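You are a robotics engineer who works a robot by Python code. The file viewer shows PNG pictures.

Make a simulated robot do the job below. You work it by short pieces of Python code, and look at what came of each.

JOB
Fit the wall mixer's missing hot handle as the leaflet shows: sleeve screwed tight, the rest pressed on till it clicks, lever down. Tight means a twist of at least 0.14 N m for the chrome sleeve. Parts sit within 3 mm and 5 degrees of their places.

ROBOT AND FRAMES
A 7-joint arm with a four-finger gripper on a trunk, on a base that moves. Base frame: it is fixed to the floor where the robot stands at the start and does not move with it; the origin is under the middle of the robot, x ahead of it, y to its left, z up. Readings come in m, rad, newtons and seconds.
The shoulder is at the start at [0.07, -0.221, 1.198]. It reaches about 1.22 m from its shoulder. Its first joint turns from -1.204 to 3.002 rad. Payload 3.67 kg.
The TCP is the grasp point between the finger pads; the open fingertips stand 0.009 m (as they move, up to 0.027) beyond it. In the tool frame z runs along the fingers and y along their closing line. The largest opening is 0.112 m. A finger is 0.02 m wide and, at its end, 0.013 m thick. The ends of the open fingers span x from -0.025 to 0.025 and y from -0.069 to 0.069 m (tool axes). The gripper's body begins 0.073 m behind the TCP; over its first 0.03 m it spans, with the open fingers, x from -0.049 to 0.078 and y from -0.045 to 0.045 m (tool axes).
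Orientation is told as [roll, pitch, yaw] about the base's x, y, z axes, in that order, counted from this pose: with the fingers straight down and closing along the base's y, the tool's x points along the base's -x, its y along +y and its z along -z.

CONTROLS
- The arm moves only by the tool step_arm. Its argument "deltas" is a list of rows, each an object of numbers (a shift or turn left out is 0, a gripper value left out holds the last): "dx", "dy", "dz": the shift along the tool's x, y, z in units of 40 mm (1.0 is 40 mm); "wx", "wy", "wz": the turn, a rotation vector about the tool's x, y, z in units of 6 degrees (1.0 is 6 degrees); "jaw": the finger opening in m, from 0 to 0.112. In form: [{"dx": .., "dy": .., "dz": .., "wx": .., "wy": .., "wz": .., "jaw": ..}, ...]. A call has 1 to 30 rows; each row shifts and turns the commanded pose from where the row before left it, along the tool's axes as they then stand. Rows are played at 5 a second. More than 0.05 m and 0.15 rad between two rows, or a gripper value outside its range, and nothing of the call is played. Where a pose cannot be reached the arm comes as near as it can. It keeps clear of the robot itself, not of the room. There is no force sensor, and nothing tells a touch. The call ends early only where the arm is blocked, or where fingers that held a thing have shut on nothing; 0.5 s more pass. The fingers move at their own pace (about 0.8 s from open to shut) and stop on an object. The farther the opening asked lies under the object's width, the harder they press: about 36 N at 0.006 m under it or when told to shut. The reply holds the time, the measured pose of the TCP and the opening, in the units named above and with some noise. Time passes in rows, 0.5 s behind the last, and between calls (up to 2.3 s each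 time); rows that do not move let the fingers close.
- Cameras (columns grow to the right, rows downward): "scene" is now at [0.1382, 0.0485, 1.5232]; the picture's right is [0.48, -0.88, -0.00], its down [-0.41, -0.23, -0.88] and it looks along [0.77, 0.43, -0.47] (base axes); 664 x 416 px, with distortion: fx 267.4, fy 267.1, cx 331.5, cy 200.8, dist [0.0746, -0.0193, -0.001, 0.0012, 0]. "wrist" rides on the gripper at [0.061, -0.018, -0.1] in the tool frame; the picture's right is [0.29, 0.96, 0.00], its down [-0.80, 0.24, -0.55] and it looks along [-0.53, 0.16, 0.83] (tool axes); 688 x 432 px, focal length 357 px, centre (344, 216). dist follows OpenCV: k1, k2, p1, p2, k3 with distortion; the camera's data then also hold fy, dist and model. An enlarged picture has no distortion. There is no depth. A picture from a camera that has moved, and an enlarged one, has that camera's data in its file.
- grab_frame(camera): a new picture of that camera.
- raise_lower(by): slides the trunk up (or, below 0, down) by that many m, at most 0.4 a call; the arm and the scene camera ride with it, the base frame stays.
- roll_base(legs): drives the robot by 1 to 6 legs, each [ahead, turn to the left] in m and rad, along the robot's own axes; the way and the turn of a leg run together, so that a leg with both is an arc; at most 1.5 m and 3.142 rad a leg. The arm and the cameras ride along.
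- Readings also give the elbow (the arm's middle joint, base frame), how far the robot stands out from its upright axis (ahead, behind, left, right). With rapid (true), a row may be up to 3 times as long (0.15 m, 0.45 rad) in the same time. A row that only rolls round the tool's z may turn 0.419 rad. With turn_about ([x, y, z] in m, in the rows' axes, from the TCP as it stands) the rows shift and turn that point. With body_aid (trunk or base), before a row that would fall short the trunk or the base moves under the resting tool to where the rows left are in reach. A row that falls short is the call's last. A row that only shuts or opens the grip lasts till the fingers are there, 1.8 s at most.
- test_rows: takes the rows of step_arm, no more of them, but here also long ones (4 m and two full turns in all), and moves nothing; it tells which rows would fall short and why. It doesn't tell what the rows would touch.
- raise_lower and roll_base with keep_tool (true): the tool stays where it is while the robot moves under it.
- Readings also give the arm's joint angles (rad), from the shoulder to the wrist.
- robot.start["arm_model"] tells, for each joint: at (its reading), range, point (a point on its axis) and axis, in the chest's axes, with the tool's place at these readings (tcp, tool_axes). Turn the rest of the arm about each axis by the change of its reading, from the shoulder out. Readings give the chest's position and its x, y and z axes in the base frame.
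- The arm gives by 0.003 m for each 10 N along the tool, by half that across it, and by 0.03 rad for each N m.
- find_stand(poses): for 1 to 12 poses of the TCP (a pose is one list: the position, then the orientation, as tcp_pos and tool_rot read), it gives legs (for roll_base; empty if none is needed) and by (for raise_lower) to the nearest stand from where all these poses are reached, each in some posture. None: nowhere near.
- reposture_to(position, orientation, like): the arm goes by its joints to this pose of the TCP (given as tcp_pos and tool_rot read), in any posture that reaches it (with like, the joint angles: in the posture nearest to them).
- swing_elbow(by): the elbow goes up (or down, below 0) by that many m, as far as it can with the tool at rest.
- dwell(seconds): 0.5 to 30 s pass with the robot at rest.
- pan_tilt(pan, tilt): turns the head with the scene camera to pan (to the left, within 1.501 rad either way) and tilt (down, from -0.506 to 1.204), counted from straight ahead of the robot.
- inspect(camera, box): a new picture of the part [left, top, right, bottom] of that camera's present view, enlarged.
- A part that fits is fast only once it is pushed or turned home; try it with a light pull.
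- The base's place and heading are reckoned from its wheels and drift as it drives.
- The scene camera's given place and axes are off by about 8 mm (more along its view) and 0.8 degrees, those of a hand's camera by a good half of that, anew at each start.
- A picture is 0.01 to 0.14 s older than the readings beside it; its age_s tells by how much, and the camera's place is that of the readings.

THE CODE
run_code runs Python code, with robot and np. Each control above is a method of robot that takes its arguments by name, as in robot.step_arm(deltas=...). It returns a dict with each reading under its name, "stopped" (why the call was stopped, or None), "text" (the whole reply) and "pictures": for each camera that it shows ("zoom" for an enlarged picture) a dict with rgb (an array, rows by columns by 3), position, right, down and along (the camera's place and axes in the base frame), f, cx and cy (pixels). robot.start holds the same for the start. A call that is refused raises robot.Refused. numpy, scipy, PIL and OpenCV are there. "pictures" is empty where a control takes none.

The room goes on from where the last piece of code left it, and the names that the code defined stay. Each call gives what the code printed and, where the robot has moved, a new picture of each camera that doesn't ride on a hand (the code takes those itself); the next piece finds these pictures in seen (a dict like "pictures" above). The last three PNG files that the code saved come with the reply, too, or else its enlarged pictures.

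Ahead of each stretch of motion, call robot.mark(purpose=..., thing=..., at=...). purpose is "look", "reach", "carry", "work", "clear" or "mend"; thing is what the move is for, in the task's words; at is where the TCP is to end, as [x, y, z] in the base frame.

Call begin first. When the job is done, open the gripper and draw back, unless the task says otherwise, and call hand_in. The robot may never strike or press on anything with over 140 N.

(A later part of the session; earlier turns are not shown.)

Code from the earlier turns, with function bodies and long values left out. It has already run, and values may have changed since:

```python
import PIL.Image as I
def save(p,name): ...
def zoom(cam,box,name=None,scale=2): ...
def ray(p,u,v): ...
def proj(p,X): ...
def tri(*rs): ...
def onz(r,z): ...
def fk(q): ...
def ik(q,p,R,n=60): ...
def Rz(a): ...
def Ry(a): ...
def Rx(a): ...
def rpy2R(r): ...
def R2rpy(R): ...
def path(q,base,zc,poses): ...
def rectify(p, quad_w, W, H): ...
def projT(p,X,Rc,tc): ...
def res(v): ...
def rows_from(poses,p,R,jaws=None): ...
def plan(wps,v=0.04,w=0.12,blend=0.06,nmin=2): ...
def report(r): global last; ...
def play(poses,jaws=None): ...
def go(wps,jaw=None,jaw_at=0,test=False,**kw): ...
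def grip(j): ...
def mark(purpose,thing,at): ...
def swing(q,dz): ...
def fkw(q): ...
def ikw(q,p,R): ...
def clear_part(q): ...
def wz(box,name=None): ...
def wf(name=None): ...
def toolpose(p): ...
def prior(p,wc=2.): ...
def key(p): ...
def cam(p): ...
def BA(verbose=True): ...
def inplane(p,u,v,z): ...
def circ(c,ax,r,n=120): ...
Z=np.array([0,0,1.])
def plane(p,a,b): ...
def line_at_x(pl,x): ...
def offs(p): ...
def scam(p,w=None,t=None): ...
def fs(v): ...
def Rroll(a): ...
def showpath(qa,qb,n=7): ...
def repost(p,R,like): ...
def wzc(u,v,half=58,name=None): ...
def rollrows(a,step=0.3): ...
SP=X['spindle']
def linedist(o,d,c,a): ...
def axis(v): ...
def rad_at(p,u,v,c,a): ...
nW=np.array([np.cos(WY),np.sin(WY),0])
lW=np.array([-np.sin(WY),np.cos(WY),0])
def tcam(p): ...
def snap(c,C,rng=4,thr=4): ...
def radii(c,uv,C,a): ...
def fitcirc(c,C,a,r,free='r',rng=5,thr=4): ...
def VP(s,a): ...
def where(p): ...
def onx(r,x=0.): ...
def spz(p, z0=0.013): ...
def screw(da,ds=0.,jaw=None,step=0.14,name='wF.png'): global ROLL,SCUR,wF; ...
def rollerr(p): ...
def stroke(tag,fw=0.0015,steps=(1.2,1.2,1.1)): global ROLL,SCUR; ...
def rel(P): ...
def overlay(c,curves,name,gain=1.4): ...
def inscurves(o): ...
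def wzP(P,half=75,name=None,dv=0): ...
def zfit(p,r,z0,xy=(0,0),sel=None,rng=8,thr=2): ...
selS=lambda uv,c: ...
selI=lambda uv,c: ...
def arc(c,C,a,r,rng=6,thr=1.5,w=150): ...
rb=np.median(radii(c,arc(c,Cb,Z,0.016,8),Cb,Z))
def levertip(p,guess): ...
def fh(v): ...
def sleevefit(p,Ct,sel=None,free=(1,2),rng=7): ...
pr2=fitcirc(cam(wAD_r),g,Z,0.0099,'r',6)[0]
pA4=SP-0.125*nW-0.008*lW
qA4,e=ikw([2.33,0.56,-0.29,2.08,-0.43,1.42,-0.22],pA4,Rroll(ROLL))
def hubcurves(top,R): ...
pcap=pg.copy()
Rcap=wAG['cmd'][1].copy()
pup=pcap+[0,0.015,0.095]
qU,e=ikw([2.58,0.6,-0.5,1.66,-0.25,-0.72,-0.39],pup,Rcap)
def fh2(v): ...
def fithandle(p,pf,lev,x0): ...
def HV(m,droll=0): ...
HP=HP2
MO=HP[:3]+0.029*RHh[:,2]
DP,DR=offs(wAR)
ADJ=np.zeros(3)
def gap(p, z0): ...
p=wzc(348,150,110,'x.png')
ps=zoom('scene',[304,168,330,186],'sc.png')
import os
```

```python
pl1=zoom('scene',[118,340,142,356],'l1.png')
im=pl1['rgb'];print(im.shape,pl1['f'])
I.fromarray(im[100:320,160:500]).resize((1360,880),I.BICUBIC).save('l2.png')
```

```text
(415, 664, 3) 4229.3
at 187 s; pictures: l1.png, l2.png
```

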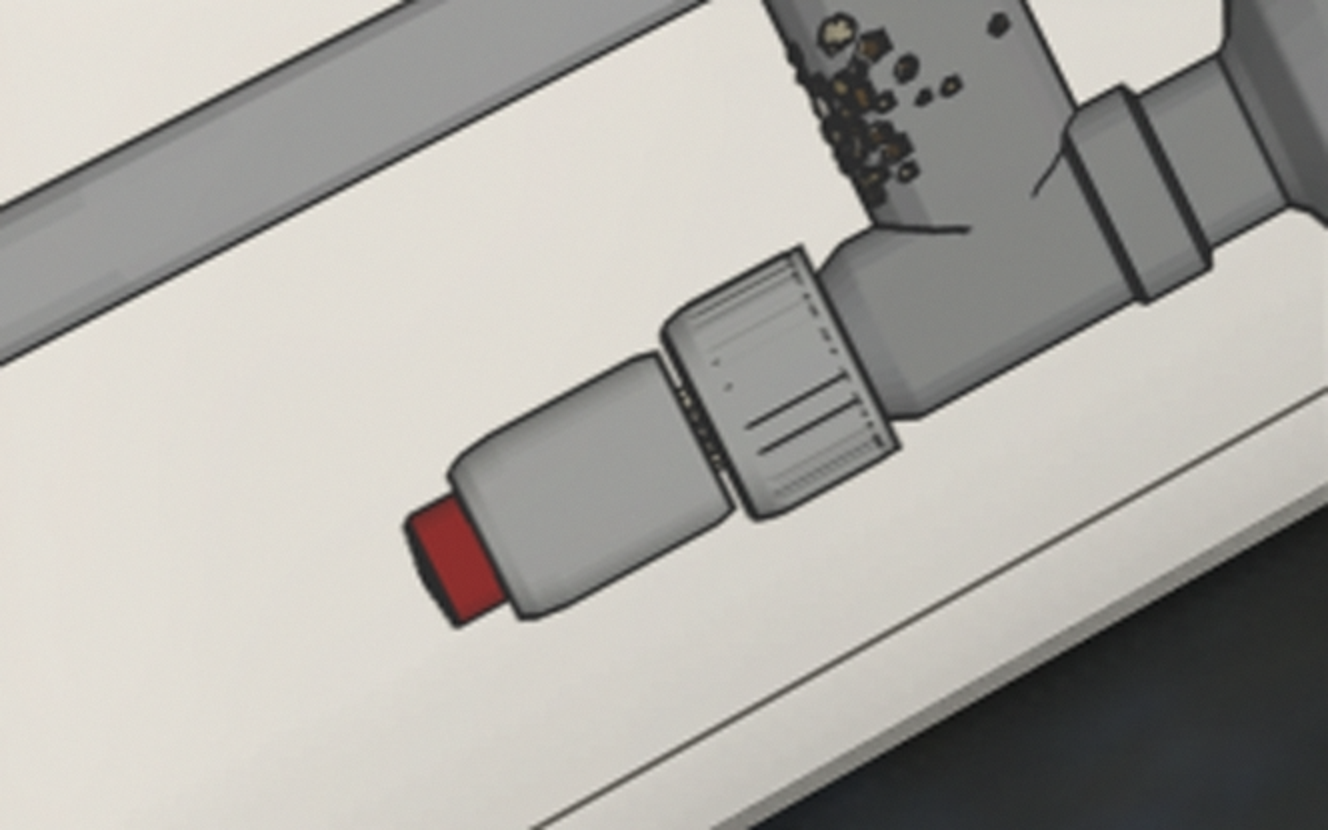

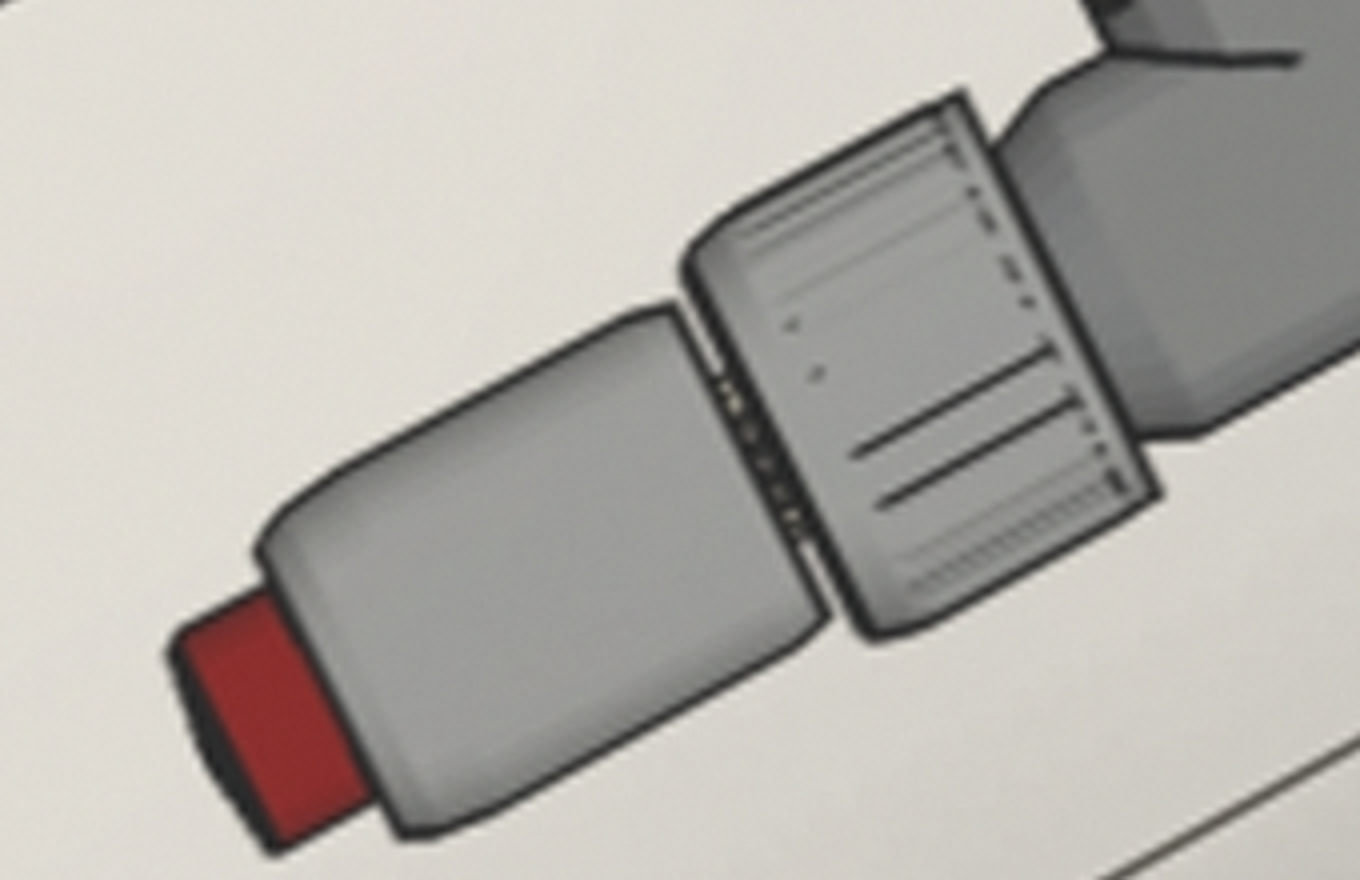

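```python
mark('work','lever handle',HV(0.0092)[0])
go([HV(0.0205)],v=0.002)
p=wzc(348,150,110,'x0.png');where(p);gap(p,0.002);pP2=p
go([HV(0.0064)],v=0.003)
p=wzc(348,150,110,'x.png');where(p);gap(p,0.002);pP3=p
zoom('scene',[304,168,330,186],'sc.png')
```

```text
t 187.2 stopped None tcp [1.1947 0.3836 1.0015] rot [0.867, -1.561, -0.853] grip 0.0286
  meas-cmd (tool axes) mm [ -0.7  -0.  -11.7] mrad [-4.   6.9 -0. ] q [2.238, 0.503, -0.192, 1.881, -0.286, 1.264, -0.054] elbow [0.8033, 0.3626, 1.4511] chest z 1.1976
   ["joints allow a turn about the tool's z of: [4.014, -3.491]"]
s,left,up mm [array([-33.1,   1.8,   0.5]), array([-32.5,   0. ,   0.9])] cmd s -21.9 rot err [-3.3  7.1  0.5]
handle in tool [-0.     -0.0003  0.0133 -0.0375 -0.0062 -0.0104] 169 69 0.04923473991457188
sleeve face from mouth (mm) [-0.    0.02  2.46] 63
t 188.7 stopped None tcp [1.1947 0.3837 1.0013] rot [1.194, -1.562, -1.183] grip 0.0286
  meas-cmd (tool axes) mm [-0.5  0.8  2.4] mrad [-1.   3.8  0.7] q [2.243, 0.504, -0.194, 1.888, -0.286, 1.274, -0.056] elbow [0.8016, 0.3585, 1.4495] chest z 1.1984
   ["joints allow a turn about the tool's z of: [4.014, -3.491]"]
s,left,up mm [array([-33.1,   1.9,   0.3]), array([-33. ,   0.8,   1. ])] cmd s -36.0 rot err [-1.9  3.9  0.2]
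handle in tool [-0.     -0.0003  0.0133 -0.0351 -0.0073 -0.01  ] 167 69 0.046906887110178055
sleeve face from mouth (mm) [-0.    0.07  2.58] 64
at 189 s; pictures: scene, x0.png, x.png, sc.png
```

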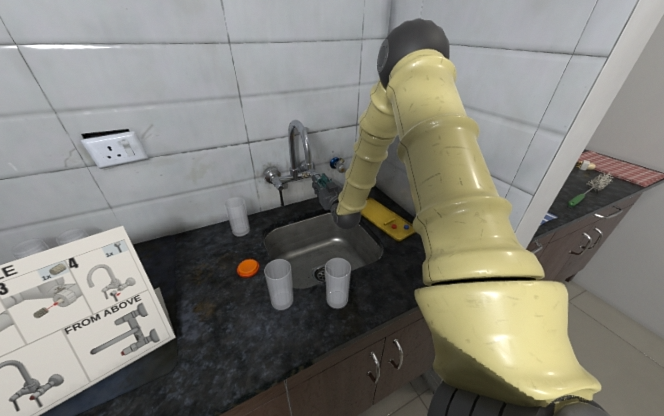

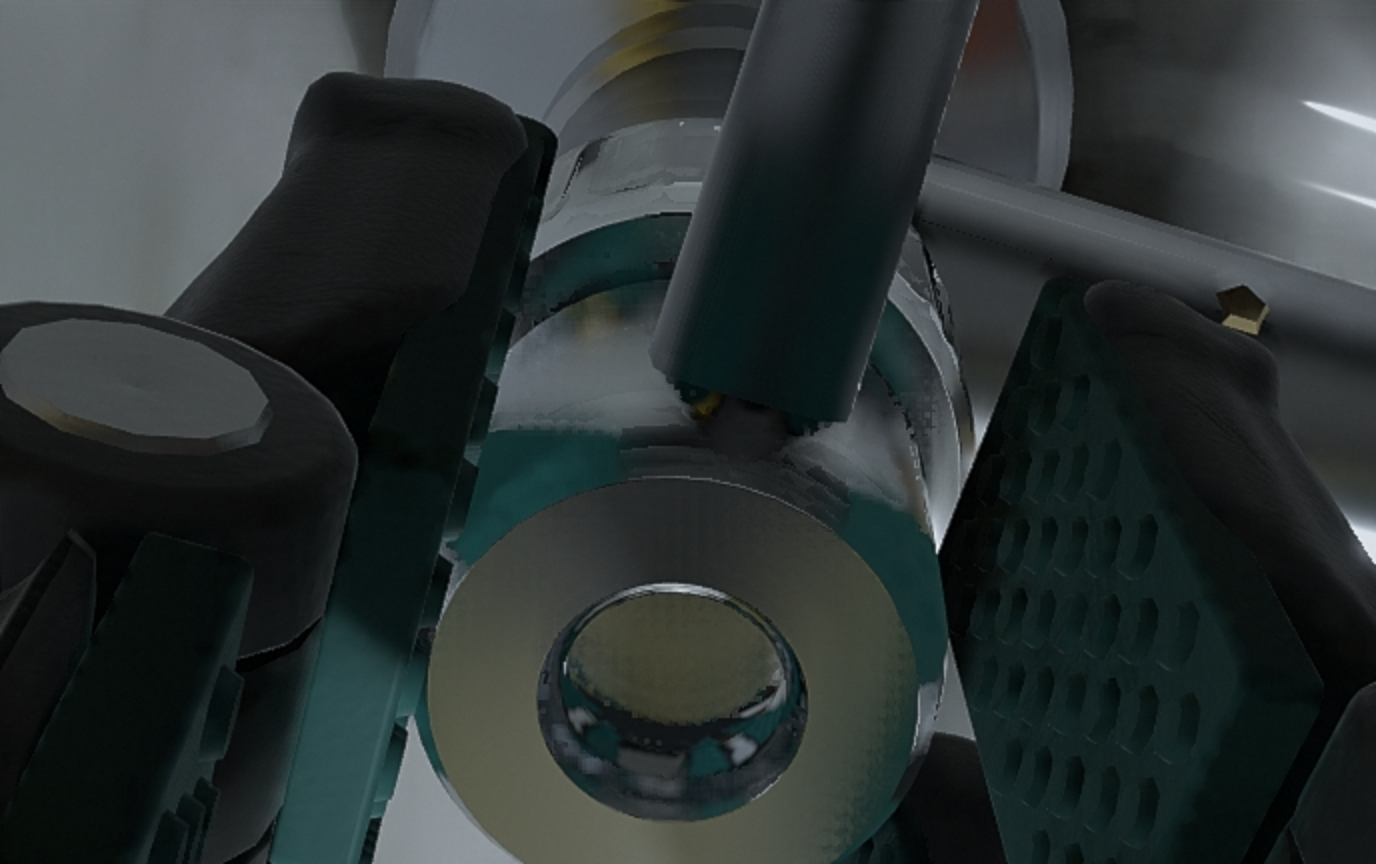

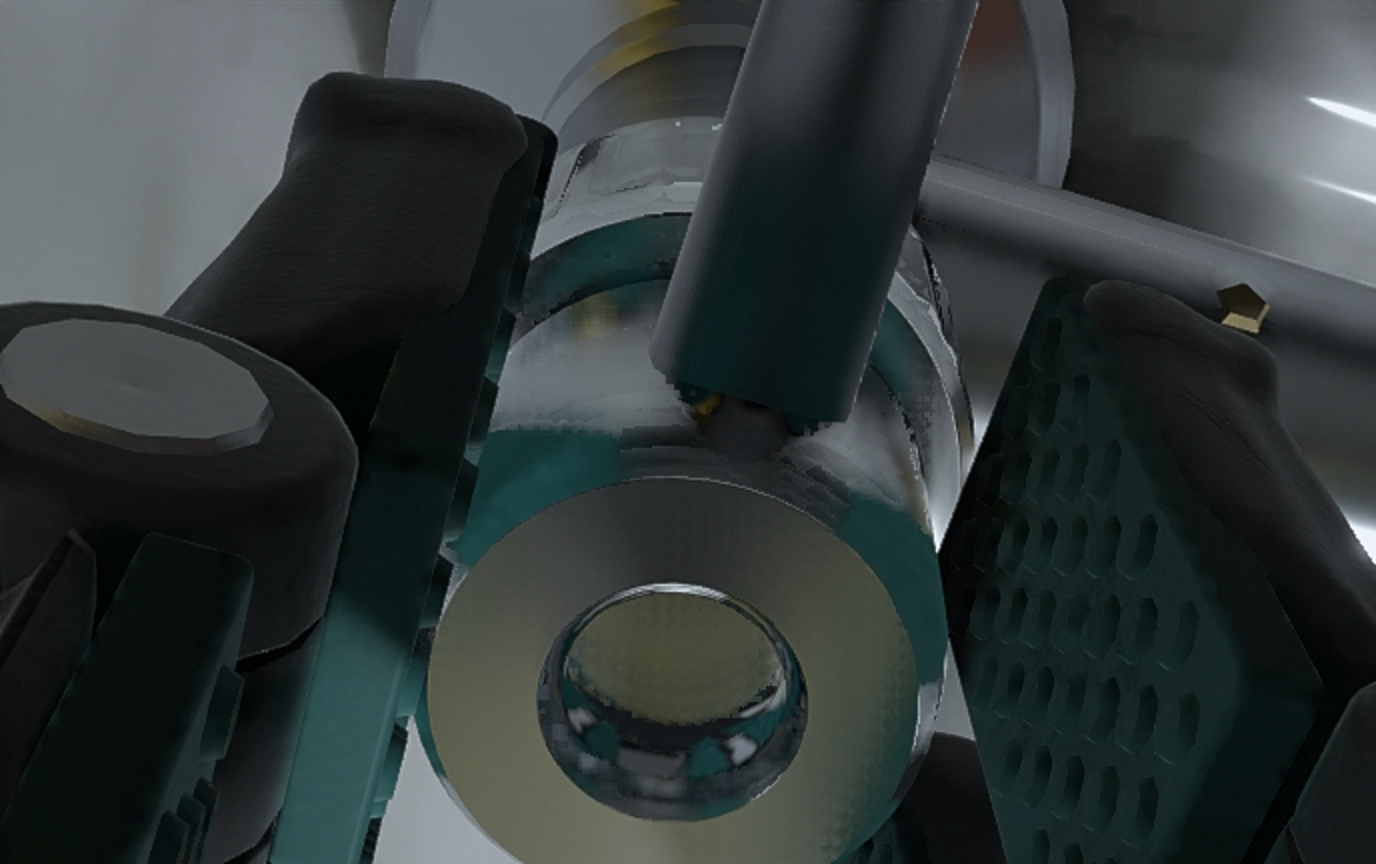

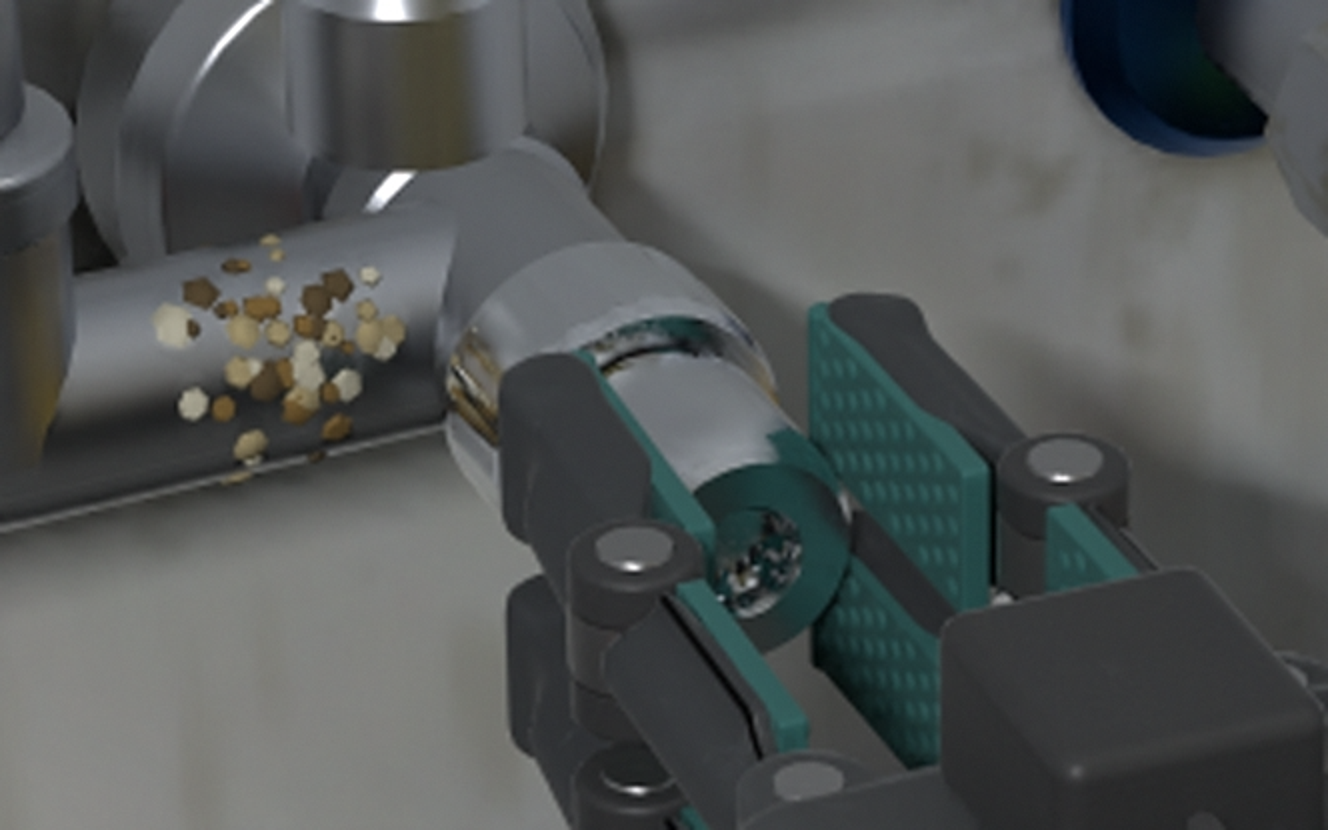

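```python
mark('clear','lever handle',HV(0.0096)[0])
go([HV(0.0096)],v=0.003)
grip(0.044)
p=wzc(348,150,110,'x.png');where(p);gap(p,0.002);pP4=p
zoom('scene',[304,168,330,186],'sc.png')
```

```text
t 189.4 stopped None tcp [1.1947 0.3837 1.0014] rot [0.979, -1.562, -0.966] grip 0.0286
  meas-cmd (tool axes) mm [-0.6  0.7 -0.8] mrad [-3.   5.4 -0.2] q [2.241, 0.503, -0.194, 1.887, -0.288, 1.269, -0.056] elbow [0.8016, 0.3585, 1.4495] chest z 1.1989
   ["joints allow a turn about the tool's z of: [4.014, -3.491]"]
t 190.0 stopped None tcp [1.1947 0.3832 1.0016] rot [1.325, -1.566, -1.315] grip 0.0436
  meas-cmd (tool axes) mm [-0.8  0.2 -0.8] mrad [-0.1  1.7 -2.8] q [2.239, 0.503, -0.194, 1.885, -0.284, 1.274, -0.058] elbow [0.8013, 0.3605, 1.4515] chest z 1.199
   ["joints allow a turn about the tool's z of: [4.014, -3.491]"]
s,left,up mm [array([-33.1,   1.4,   0.6]), array([-32.9,   0.1,   0.2])] cmd s -32.8 rot err [-0.5  1.6 -1.8]
handle in tool [ 0.0001 -0.0005  0.0131 -0.0731 -0.008  -0.0154] 72 75 0.07429090828171489
sleeve face from mouth (mm) [-0.   -0.13  2.01] 72
at 190 s; pictures: scene, x.png, sc.png
```

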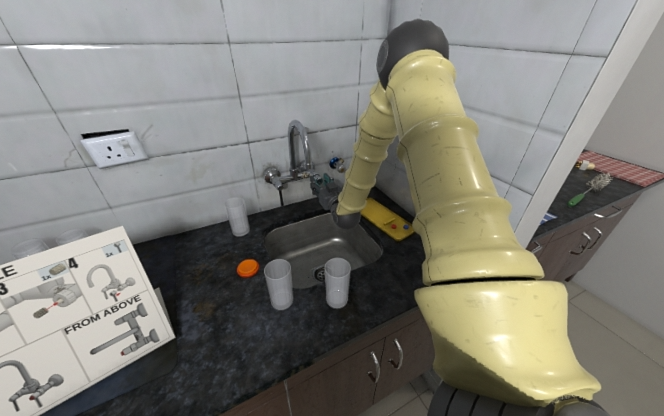

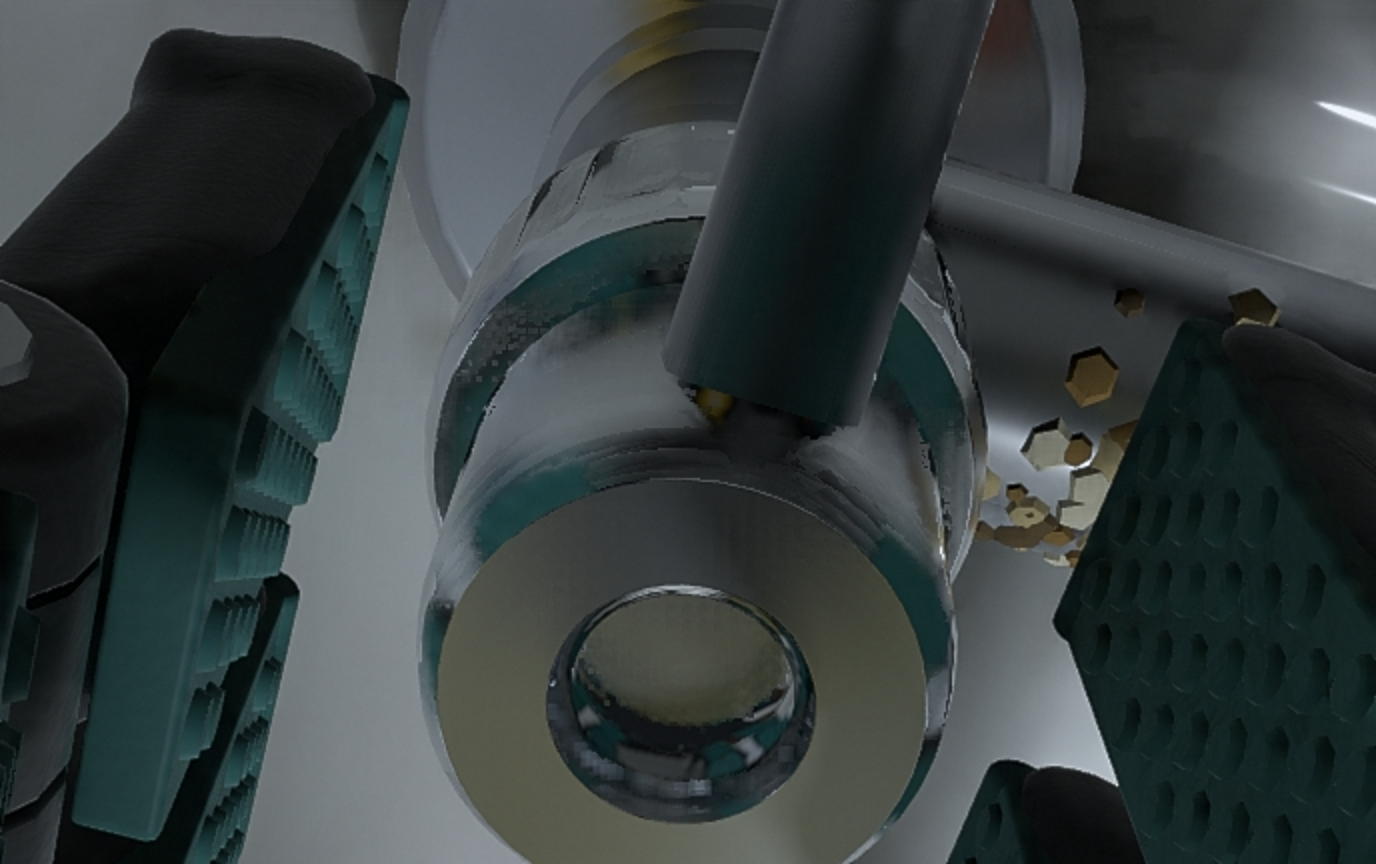

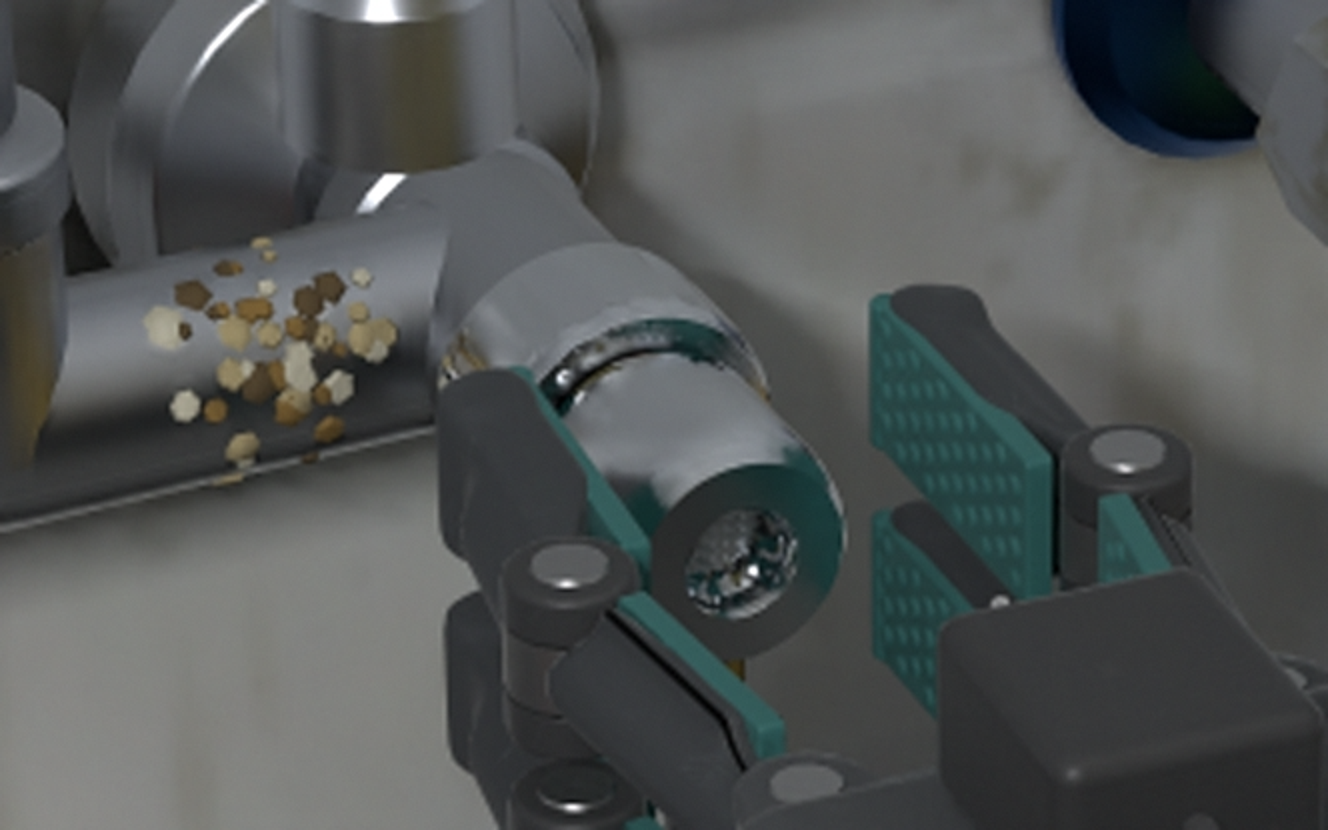

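```python
mark('clear','lever handle',HV(-0.085)[0])
go([HV(-0.085)],v=0.02)
wBA=wf('w.png')
HT=SP-0.0205*nW
wBA_h=wzP(HT,75,'x.png')
c=cam(wBA_h)
C,r,n,e=fitcirc(c,HT,nW,0.01352,'z',8,2);print(rel(C),r,n,e)
C2,r,n,e=fitcirc(c,C,nW,0.0074,'r',4,2);print(rel(C2),r,n,e)
sBA=zoom('scene',[296,165,344,205],'sc.png')
```

```text
t 191.7 stopped None tcp [1.1017 0.3776 0.9996] rot [1.192, -1.563, -1.181] grip 0.0436
  meas-cmd (tool axes) mm [1.2 0.4 0.6] mrad [-1.   3.4 -0.2] q [2.307, 0.527, -0.265, 2.1, -0.326, 1.433, -0.087] elbow [0.7781, 0.3429, 1.4728] chest z 1.1989
   ["joints allow a turn about the tool's z of: [4.014, -3.142]"]
[-18.56   0.73   0.82] 0.01352 120 0.032633983361133635
[-18.56   0.83   0.95] 0.007321034774937552 102 0.07368318594275616
at 192 s; pictures: scene, w.png, x.png, sc.png
```

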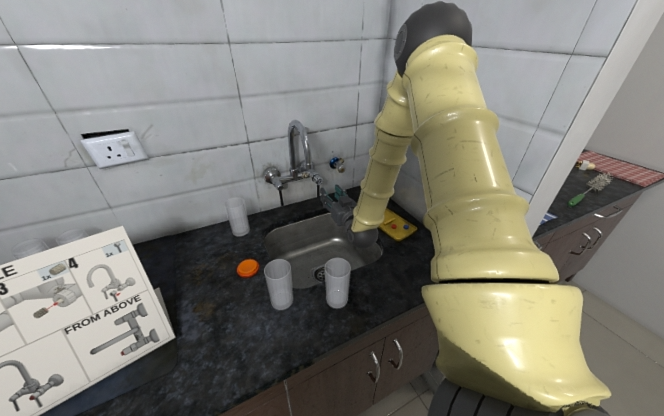

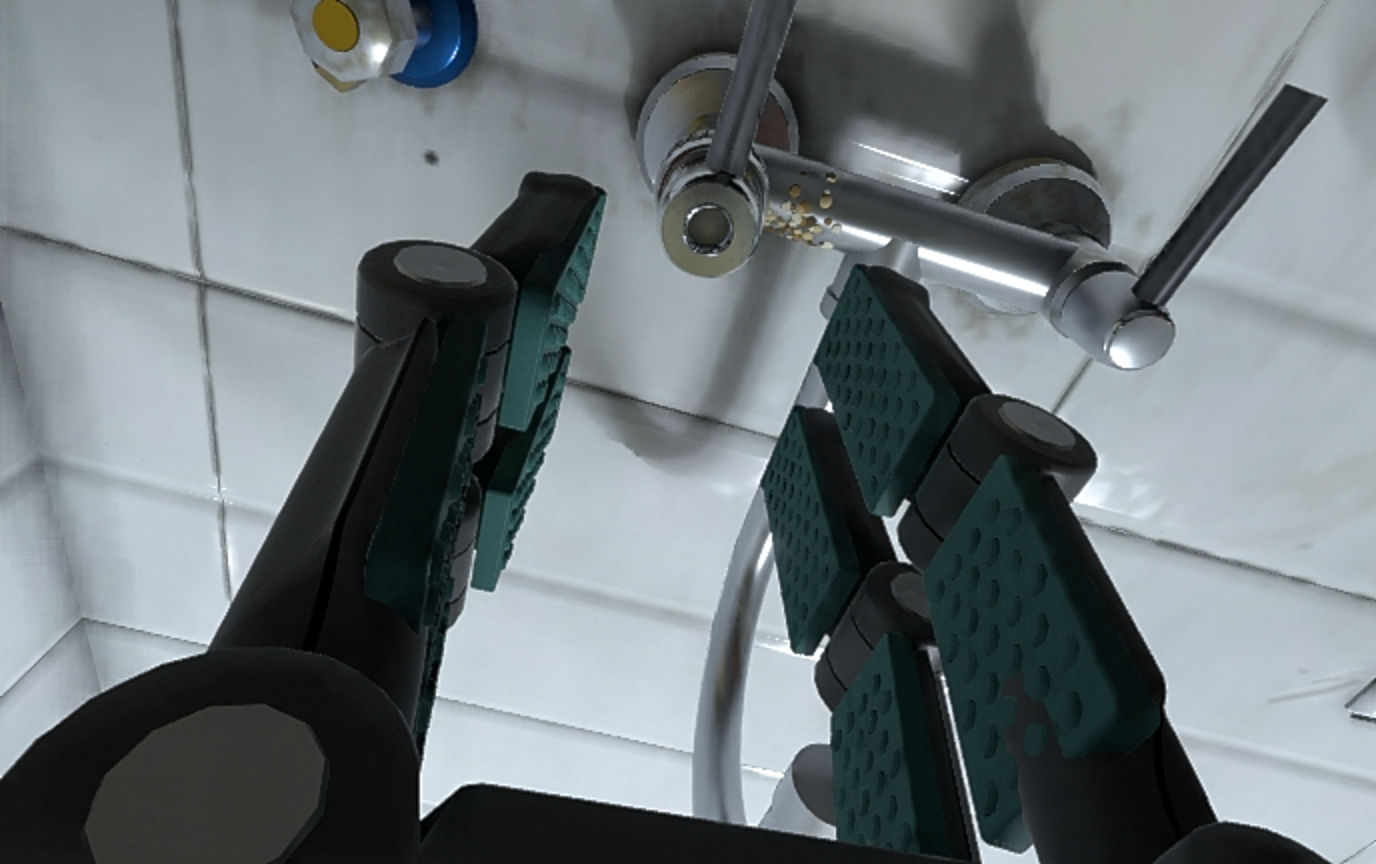

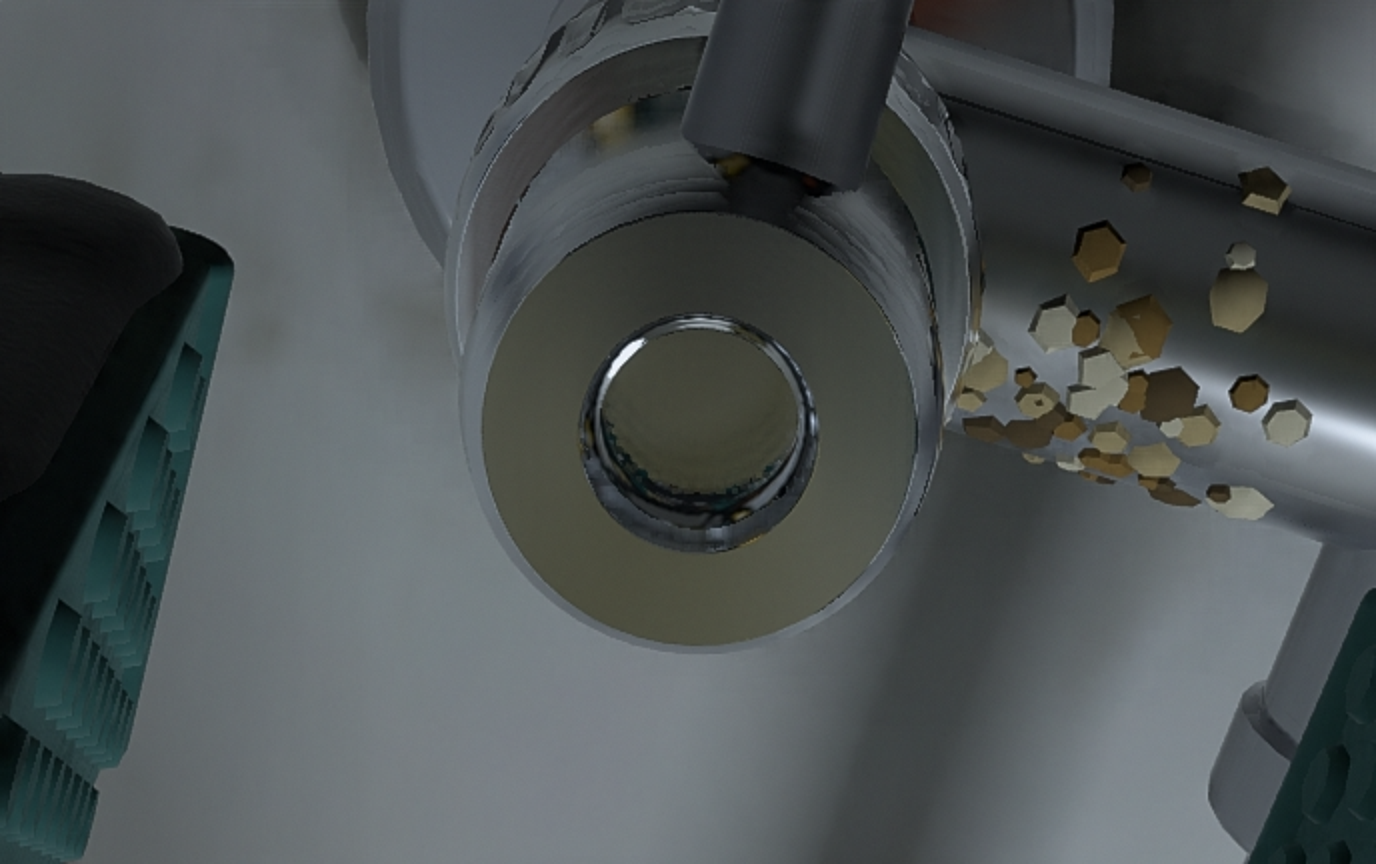

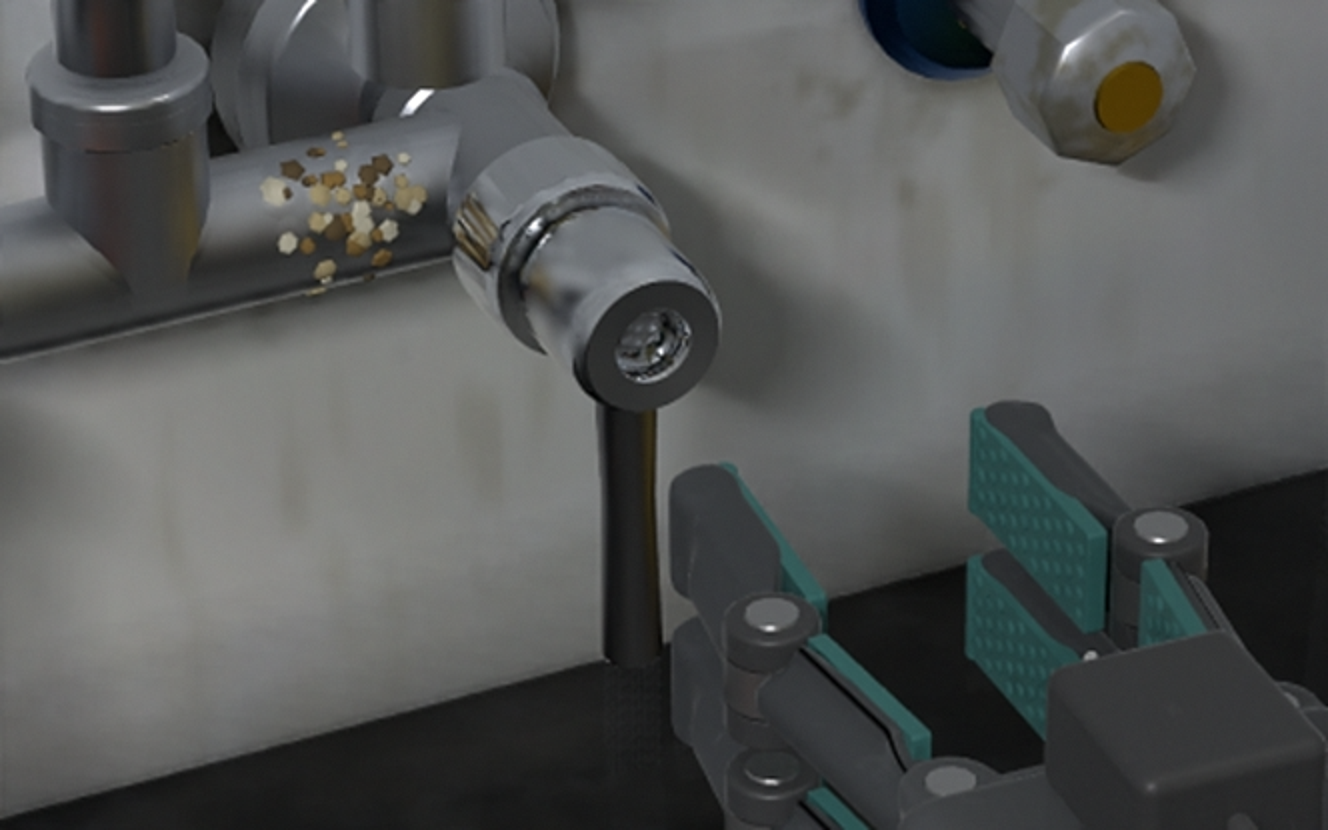

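```python
c=cam(wBA)
def onpl(c,u,v,P0,n):
    o,d=ray(c,u,v);return o+d*((P0-o)@n)/(d@n)
HTm=C.copy()
Cw,_,_,_=fitcirc(c,HTm,nW,0.01352,'r',2,2)
for uv in [(773,2),(728,170)]:
    P=onpl(c,uv[0]/2,uv[1]/2,Cw+0.011*nW,nW);d=P-Cw;print(rel(P),'lever angle deg',np.degrees(np.arctan2(d@lW,-d[2])))
Cs,r,n,e=fitcirc(cam(wBA_h),HTm+0.031*nW,nW,0.0179,'r',3,2);print('sleeve',rel(Cs),r,n,e)
st=zoom('scene',[370,205,425,245],'sc.png')
print(pr2,pcap,pup,qU,pA4,qA4)
print(proj(scam(st),pr2)*2,proj(st,pr2)*2)
```

```text
[ -7.56   0.32 -57.03] lever angle deg -0.45529343824003415
[ -7.56   1.71 -14.44] lever angle deg 3.455744717154477
sleeve [12.44  0.72  0.78] 0.01783509065269852 58 0.03542063172937496
[1.0153 0.153  0.8549] [1.0159 0.1533 0.8785] [1.0159 0.1683 0.9735] [ 2.5719  0.6013 -0.4974  1.6501 -0.2524 -0.7173 -0.3915] [1.1035 0.3681 1.001 ] [ 2.3123  0.5388 -0.2984  2.0758 -0.4083  1.417  -0.2582]
[591.7645 432.4854] [606.1819 438.4568]
at 192 s; pictures: sc.png
```

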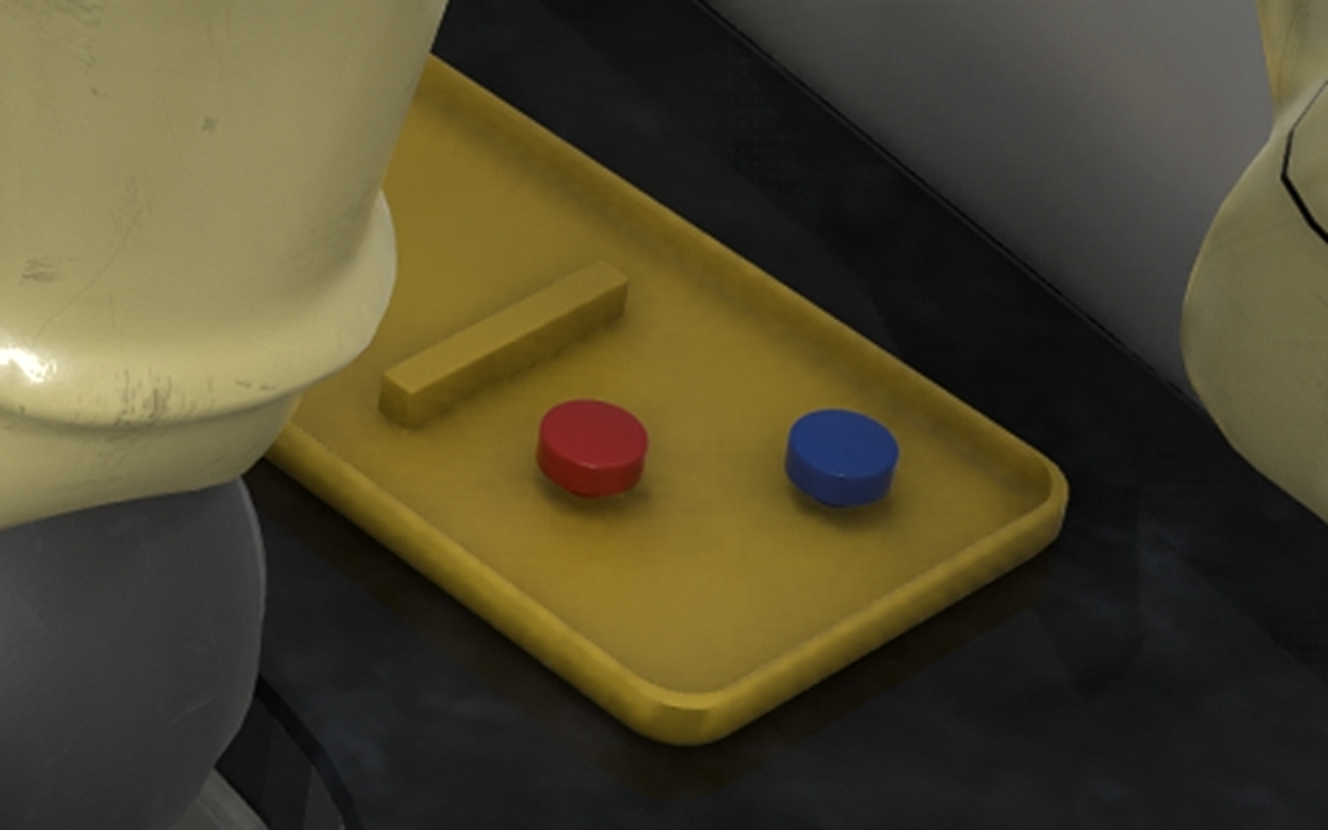

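```python
mark('reach','red cap',pcap)
repost(pup,Rcap,qU)
wBB=wzP(pr2,75,'x.png')
Cc,r,n,e=fitcirc(cam(wBB),pr2,Z,0.0099,'r',8,1.2);print(Cc,r,n,e)
print(offs(wBB)[0])
overlay(cam(wBB),[circ(Cc,Z,r)],'o.png')
sBB=zoom('scene',[296,165,344,205],'sc.png')
```

```text
t 196.0 stopped None tcp [1.0152 0.1688 0.9741] rot [0.0, 0.003, 0.09] grip 0.0436
  meas-cmd (tool axes) mm [ 0.6  0.5 -0.6] mrad [-2.3  1.3  2.5] q [2.578, 0.604, -0.496, 1.655, -0.262, -0.717, -0.382] elbow [0.689, 0.2775, 1.5365] chest z 1.1989
[1.0154 0.1526 0.8549] 0.010508151659048297 73 0.08190550197558107
[-0.0005 -0.0003  0.0002]
at 196 s; pictures: scene, x.png, o.png, sc.png
```

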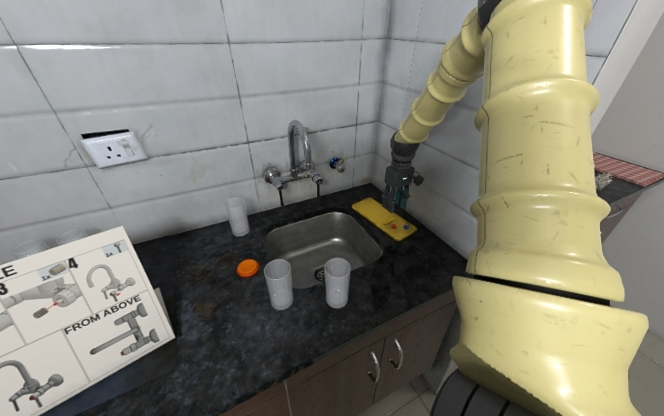

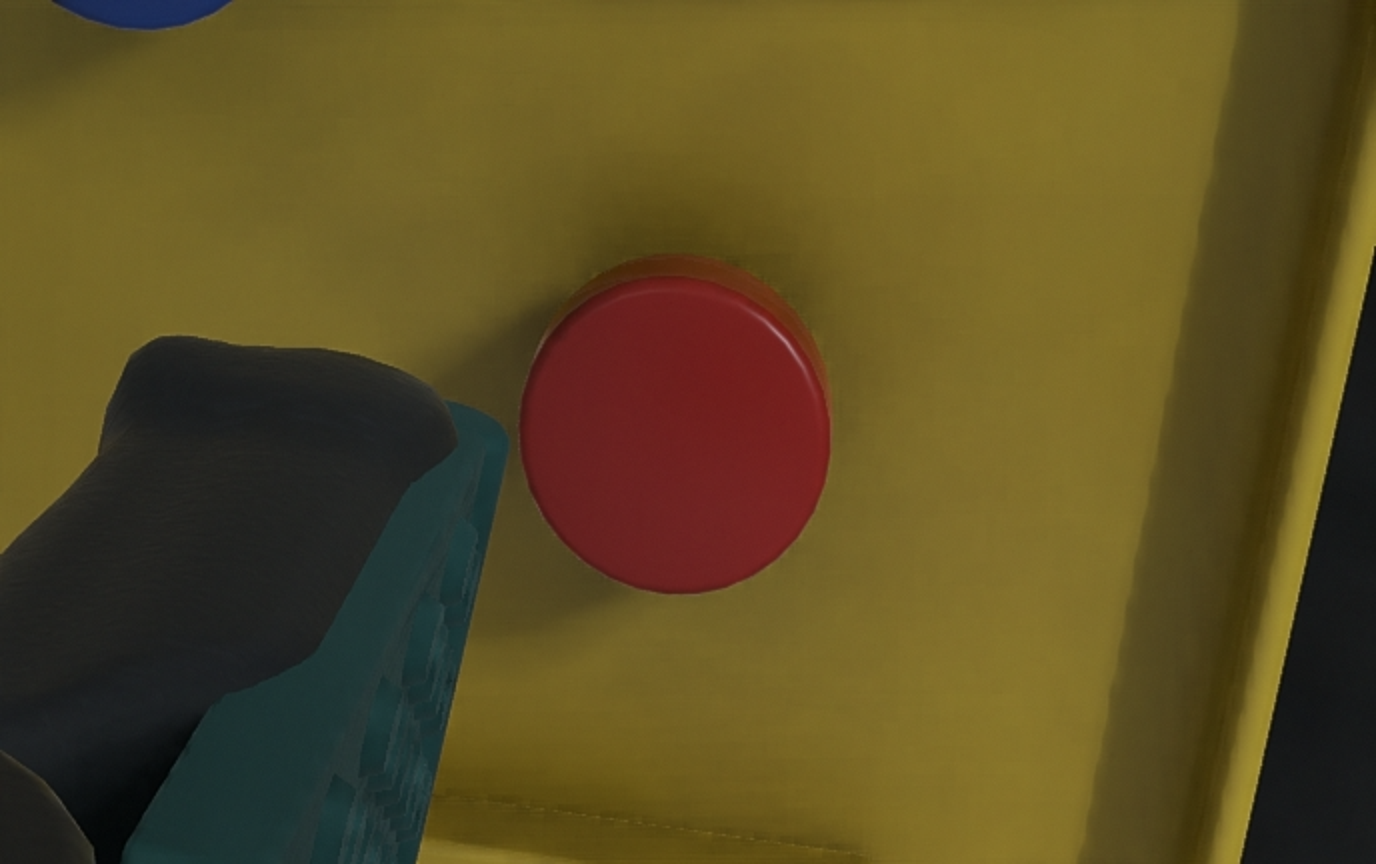

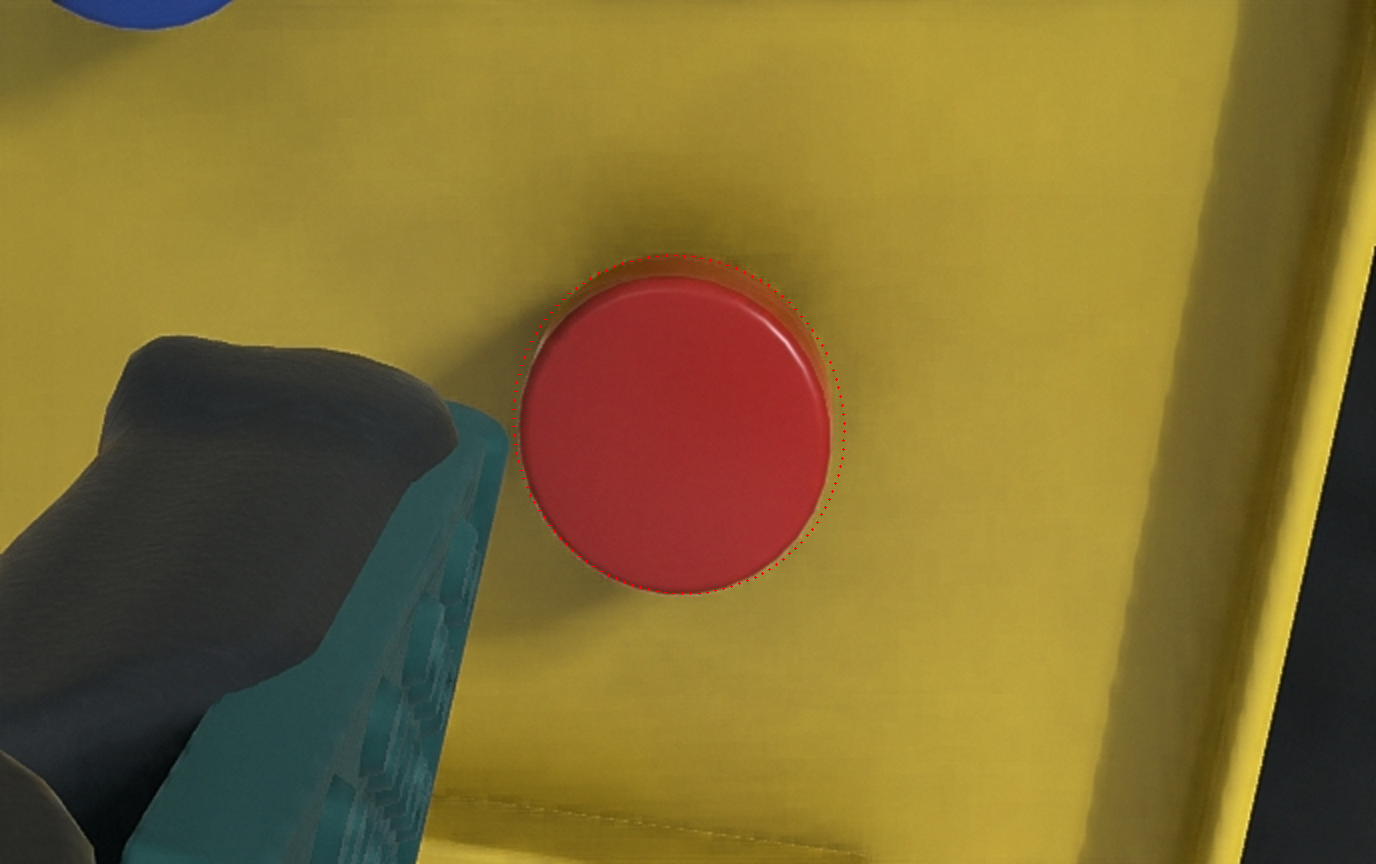

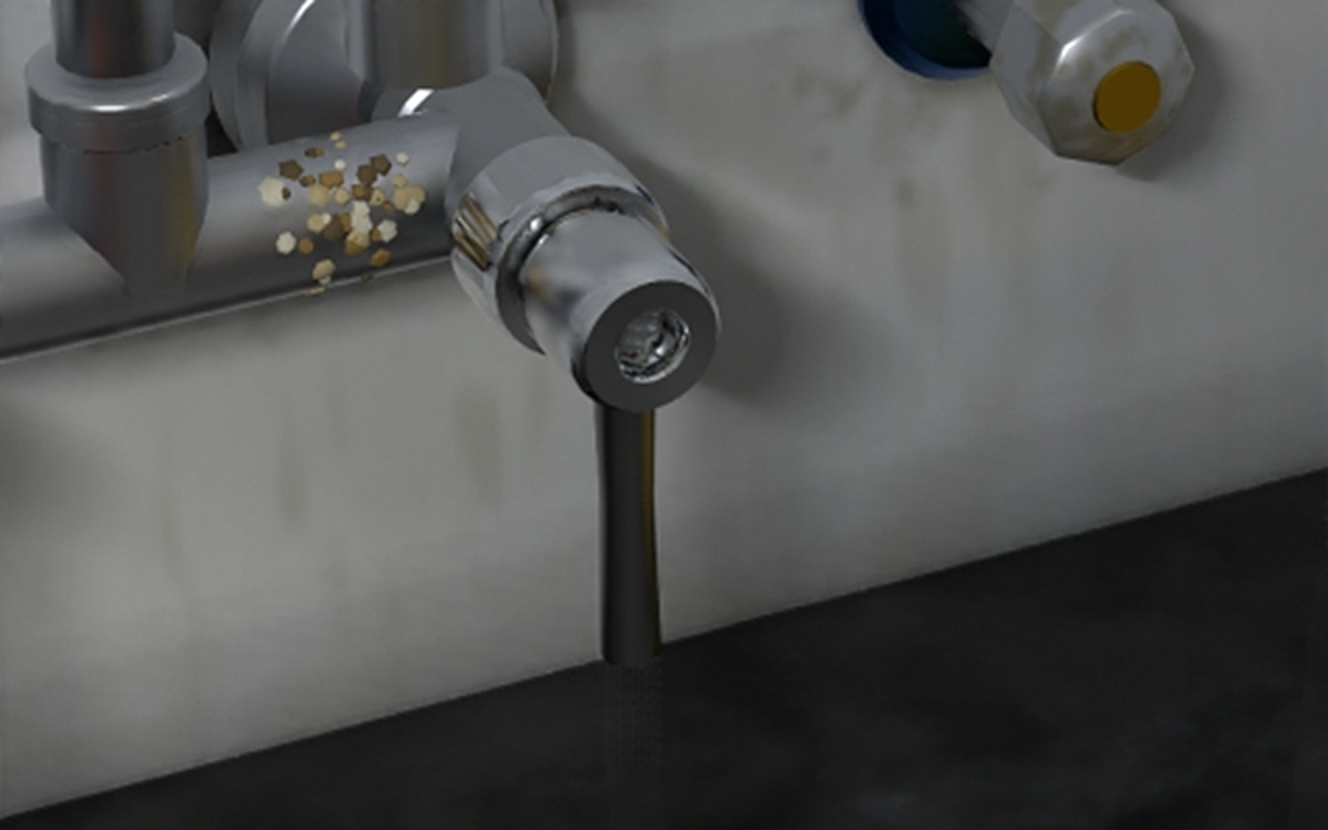

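```python
mark('reach','red cap',pcap)
go([(pcap+[0,0,0.035],Rcap),(pcap,Rcap)],jaw=0.027,v=0.02,blend=0.1)
p=wzc(*proj(tcam(wf()),np.array([0,0,0.0235])),100,'x.png')
Ct,r,n,e=fitcirc(tcam(p),[0,0,0.0235],Z,0.0099,'r',4,1.2);print(Ct,r,n,e)
overlay(tcam(p),[circ(Ct,Z,r),circ(np.array([0,0,0.0235]),Z,0.0099)],'o.png')
zoom('scene',[370,200,425,240],'sc.png')
```

```text
t 197.7 stopped None tcp [1.0167 0.1521 0.8792] rot [0.002, 0.003, 0.09] grip 0.0264
  meas-cmd (tool axes) mm [-0.7 -1.3 -0.7] mrad [-4.3  1.3  2.5] q [2.428, 0.686, -0.443, 1.611, -0.269, -0.613, -0.398] elbow [0.7281, 0.2553, 1.4746] chest z 1.1989
   ["joints allow a turn about the tool's z of: [4.363, -3.142]"]
[0.0004 0.0002 0.0235] 0.009888779998150262 109 0.030156327343393644
at 198 s; pictures: scene, x.png, o.png, sc.png
```

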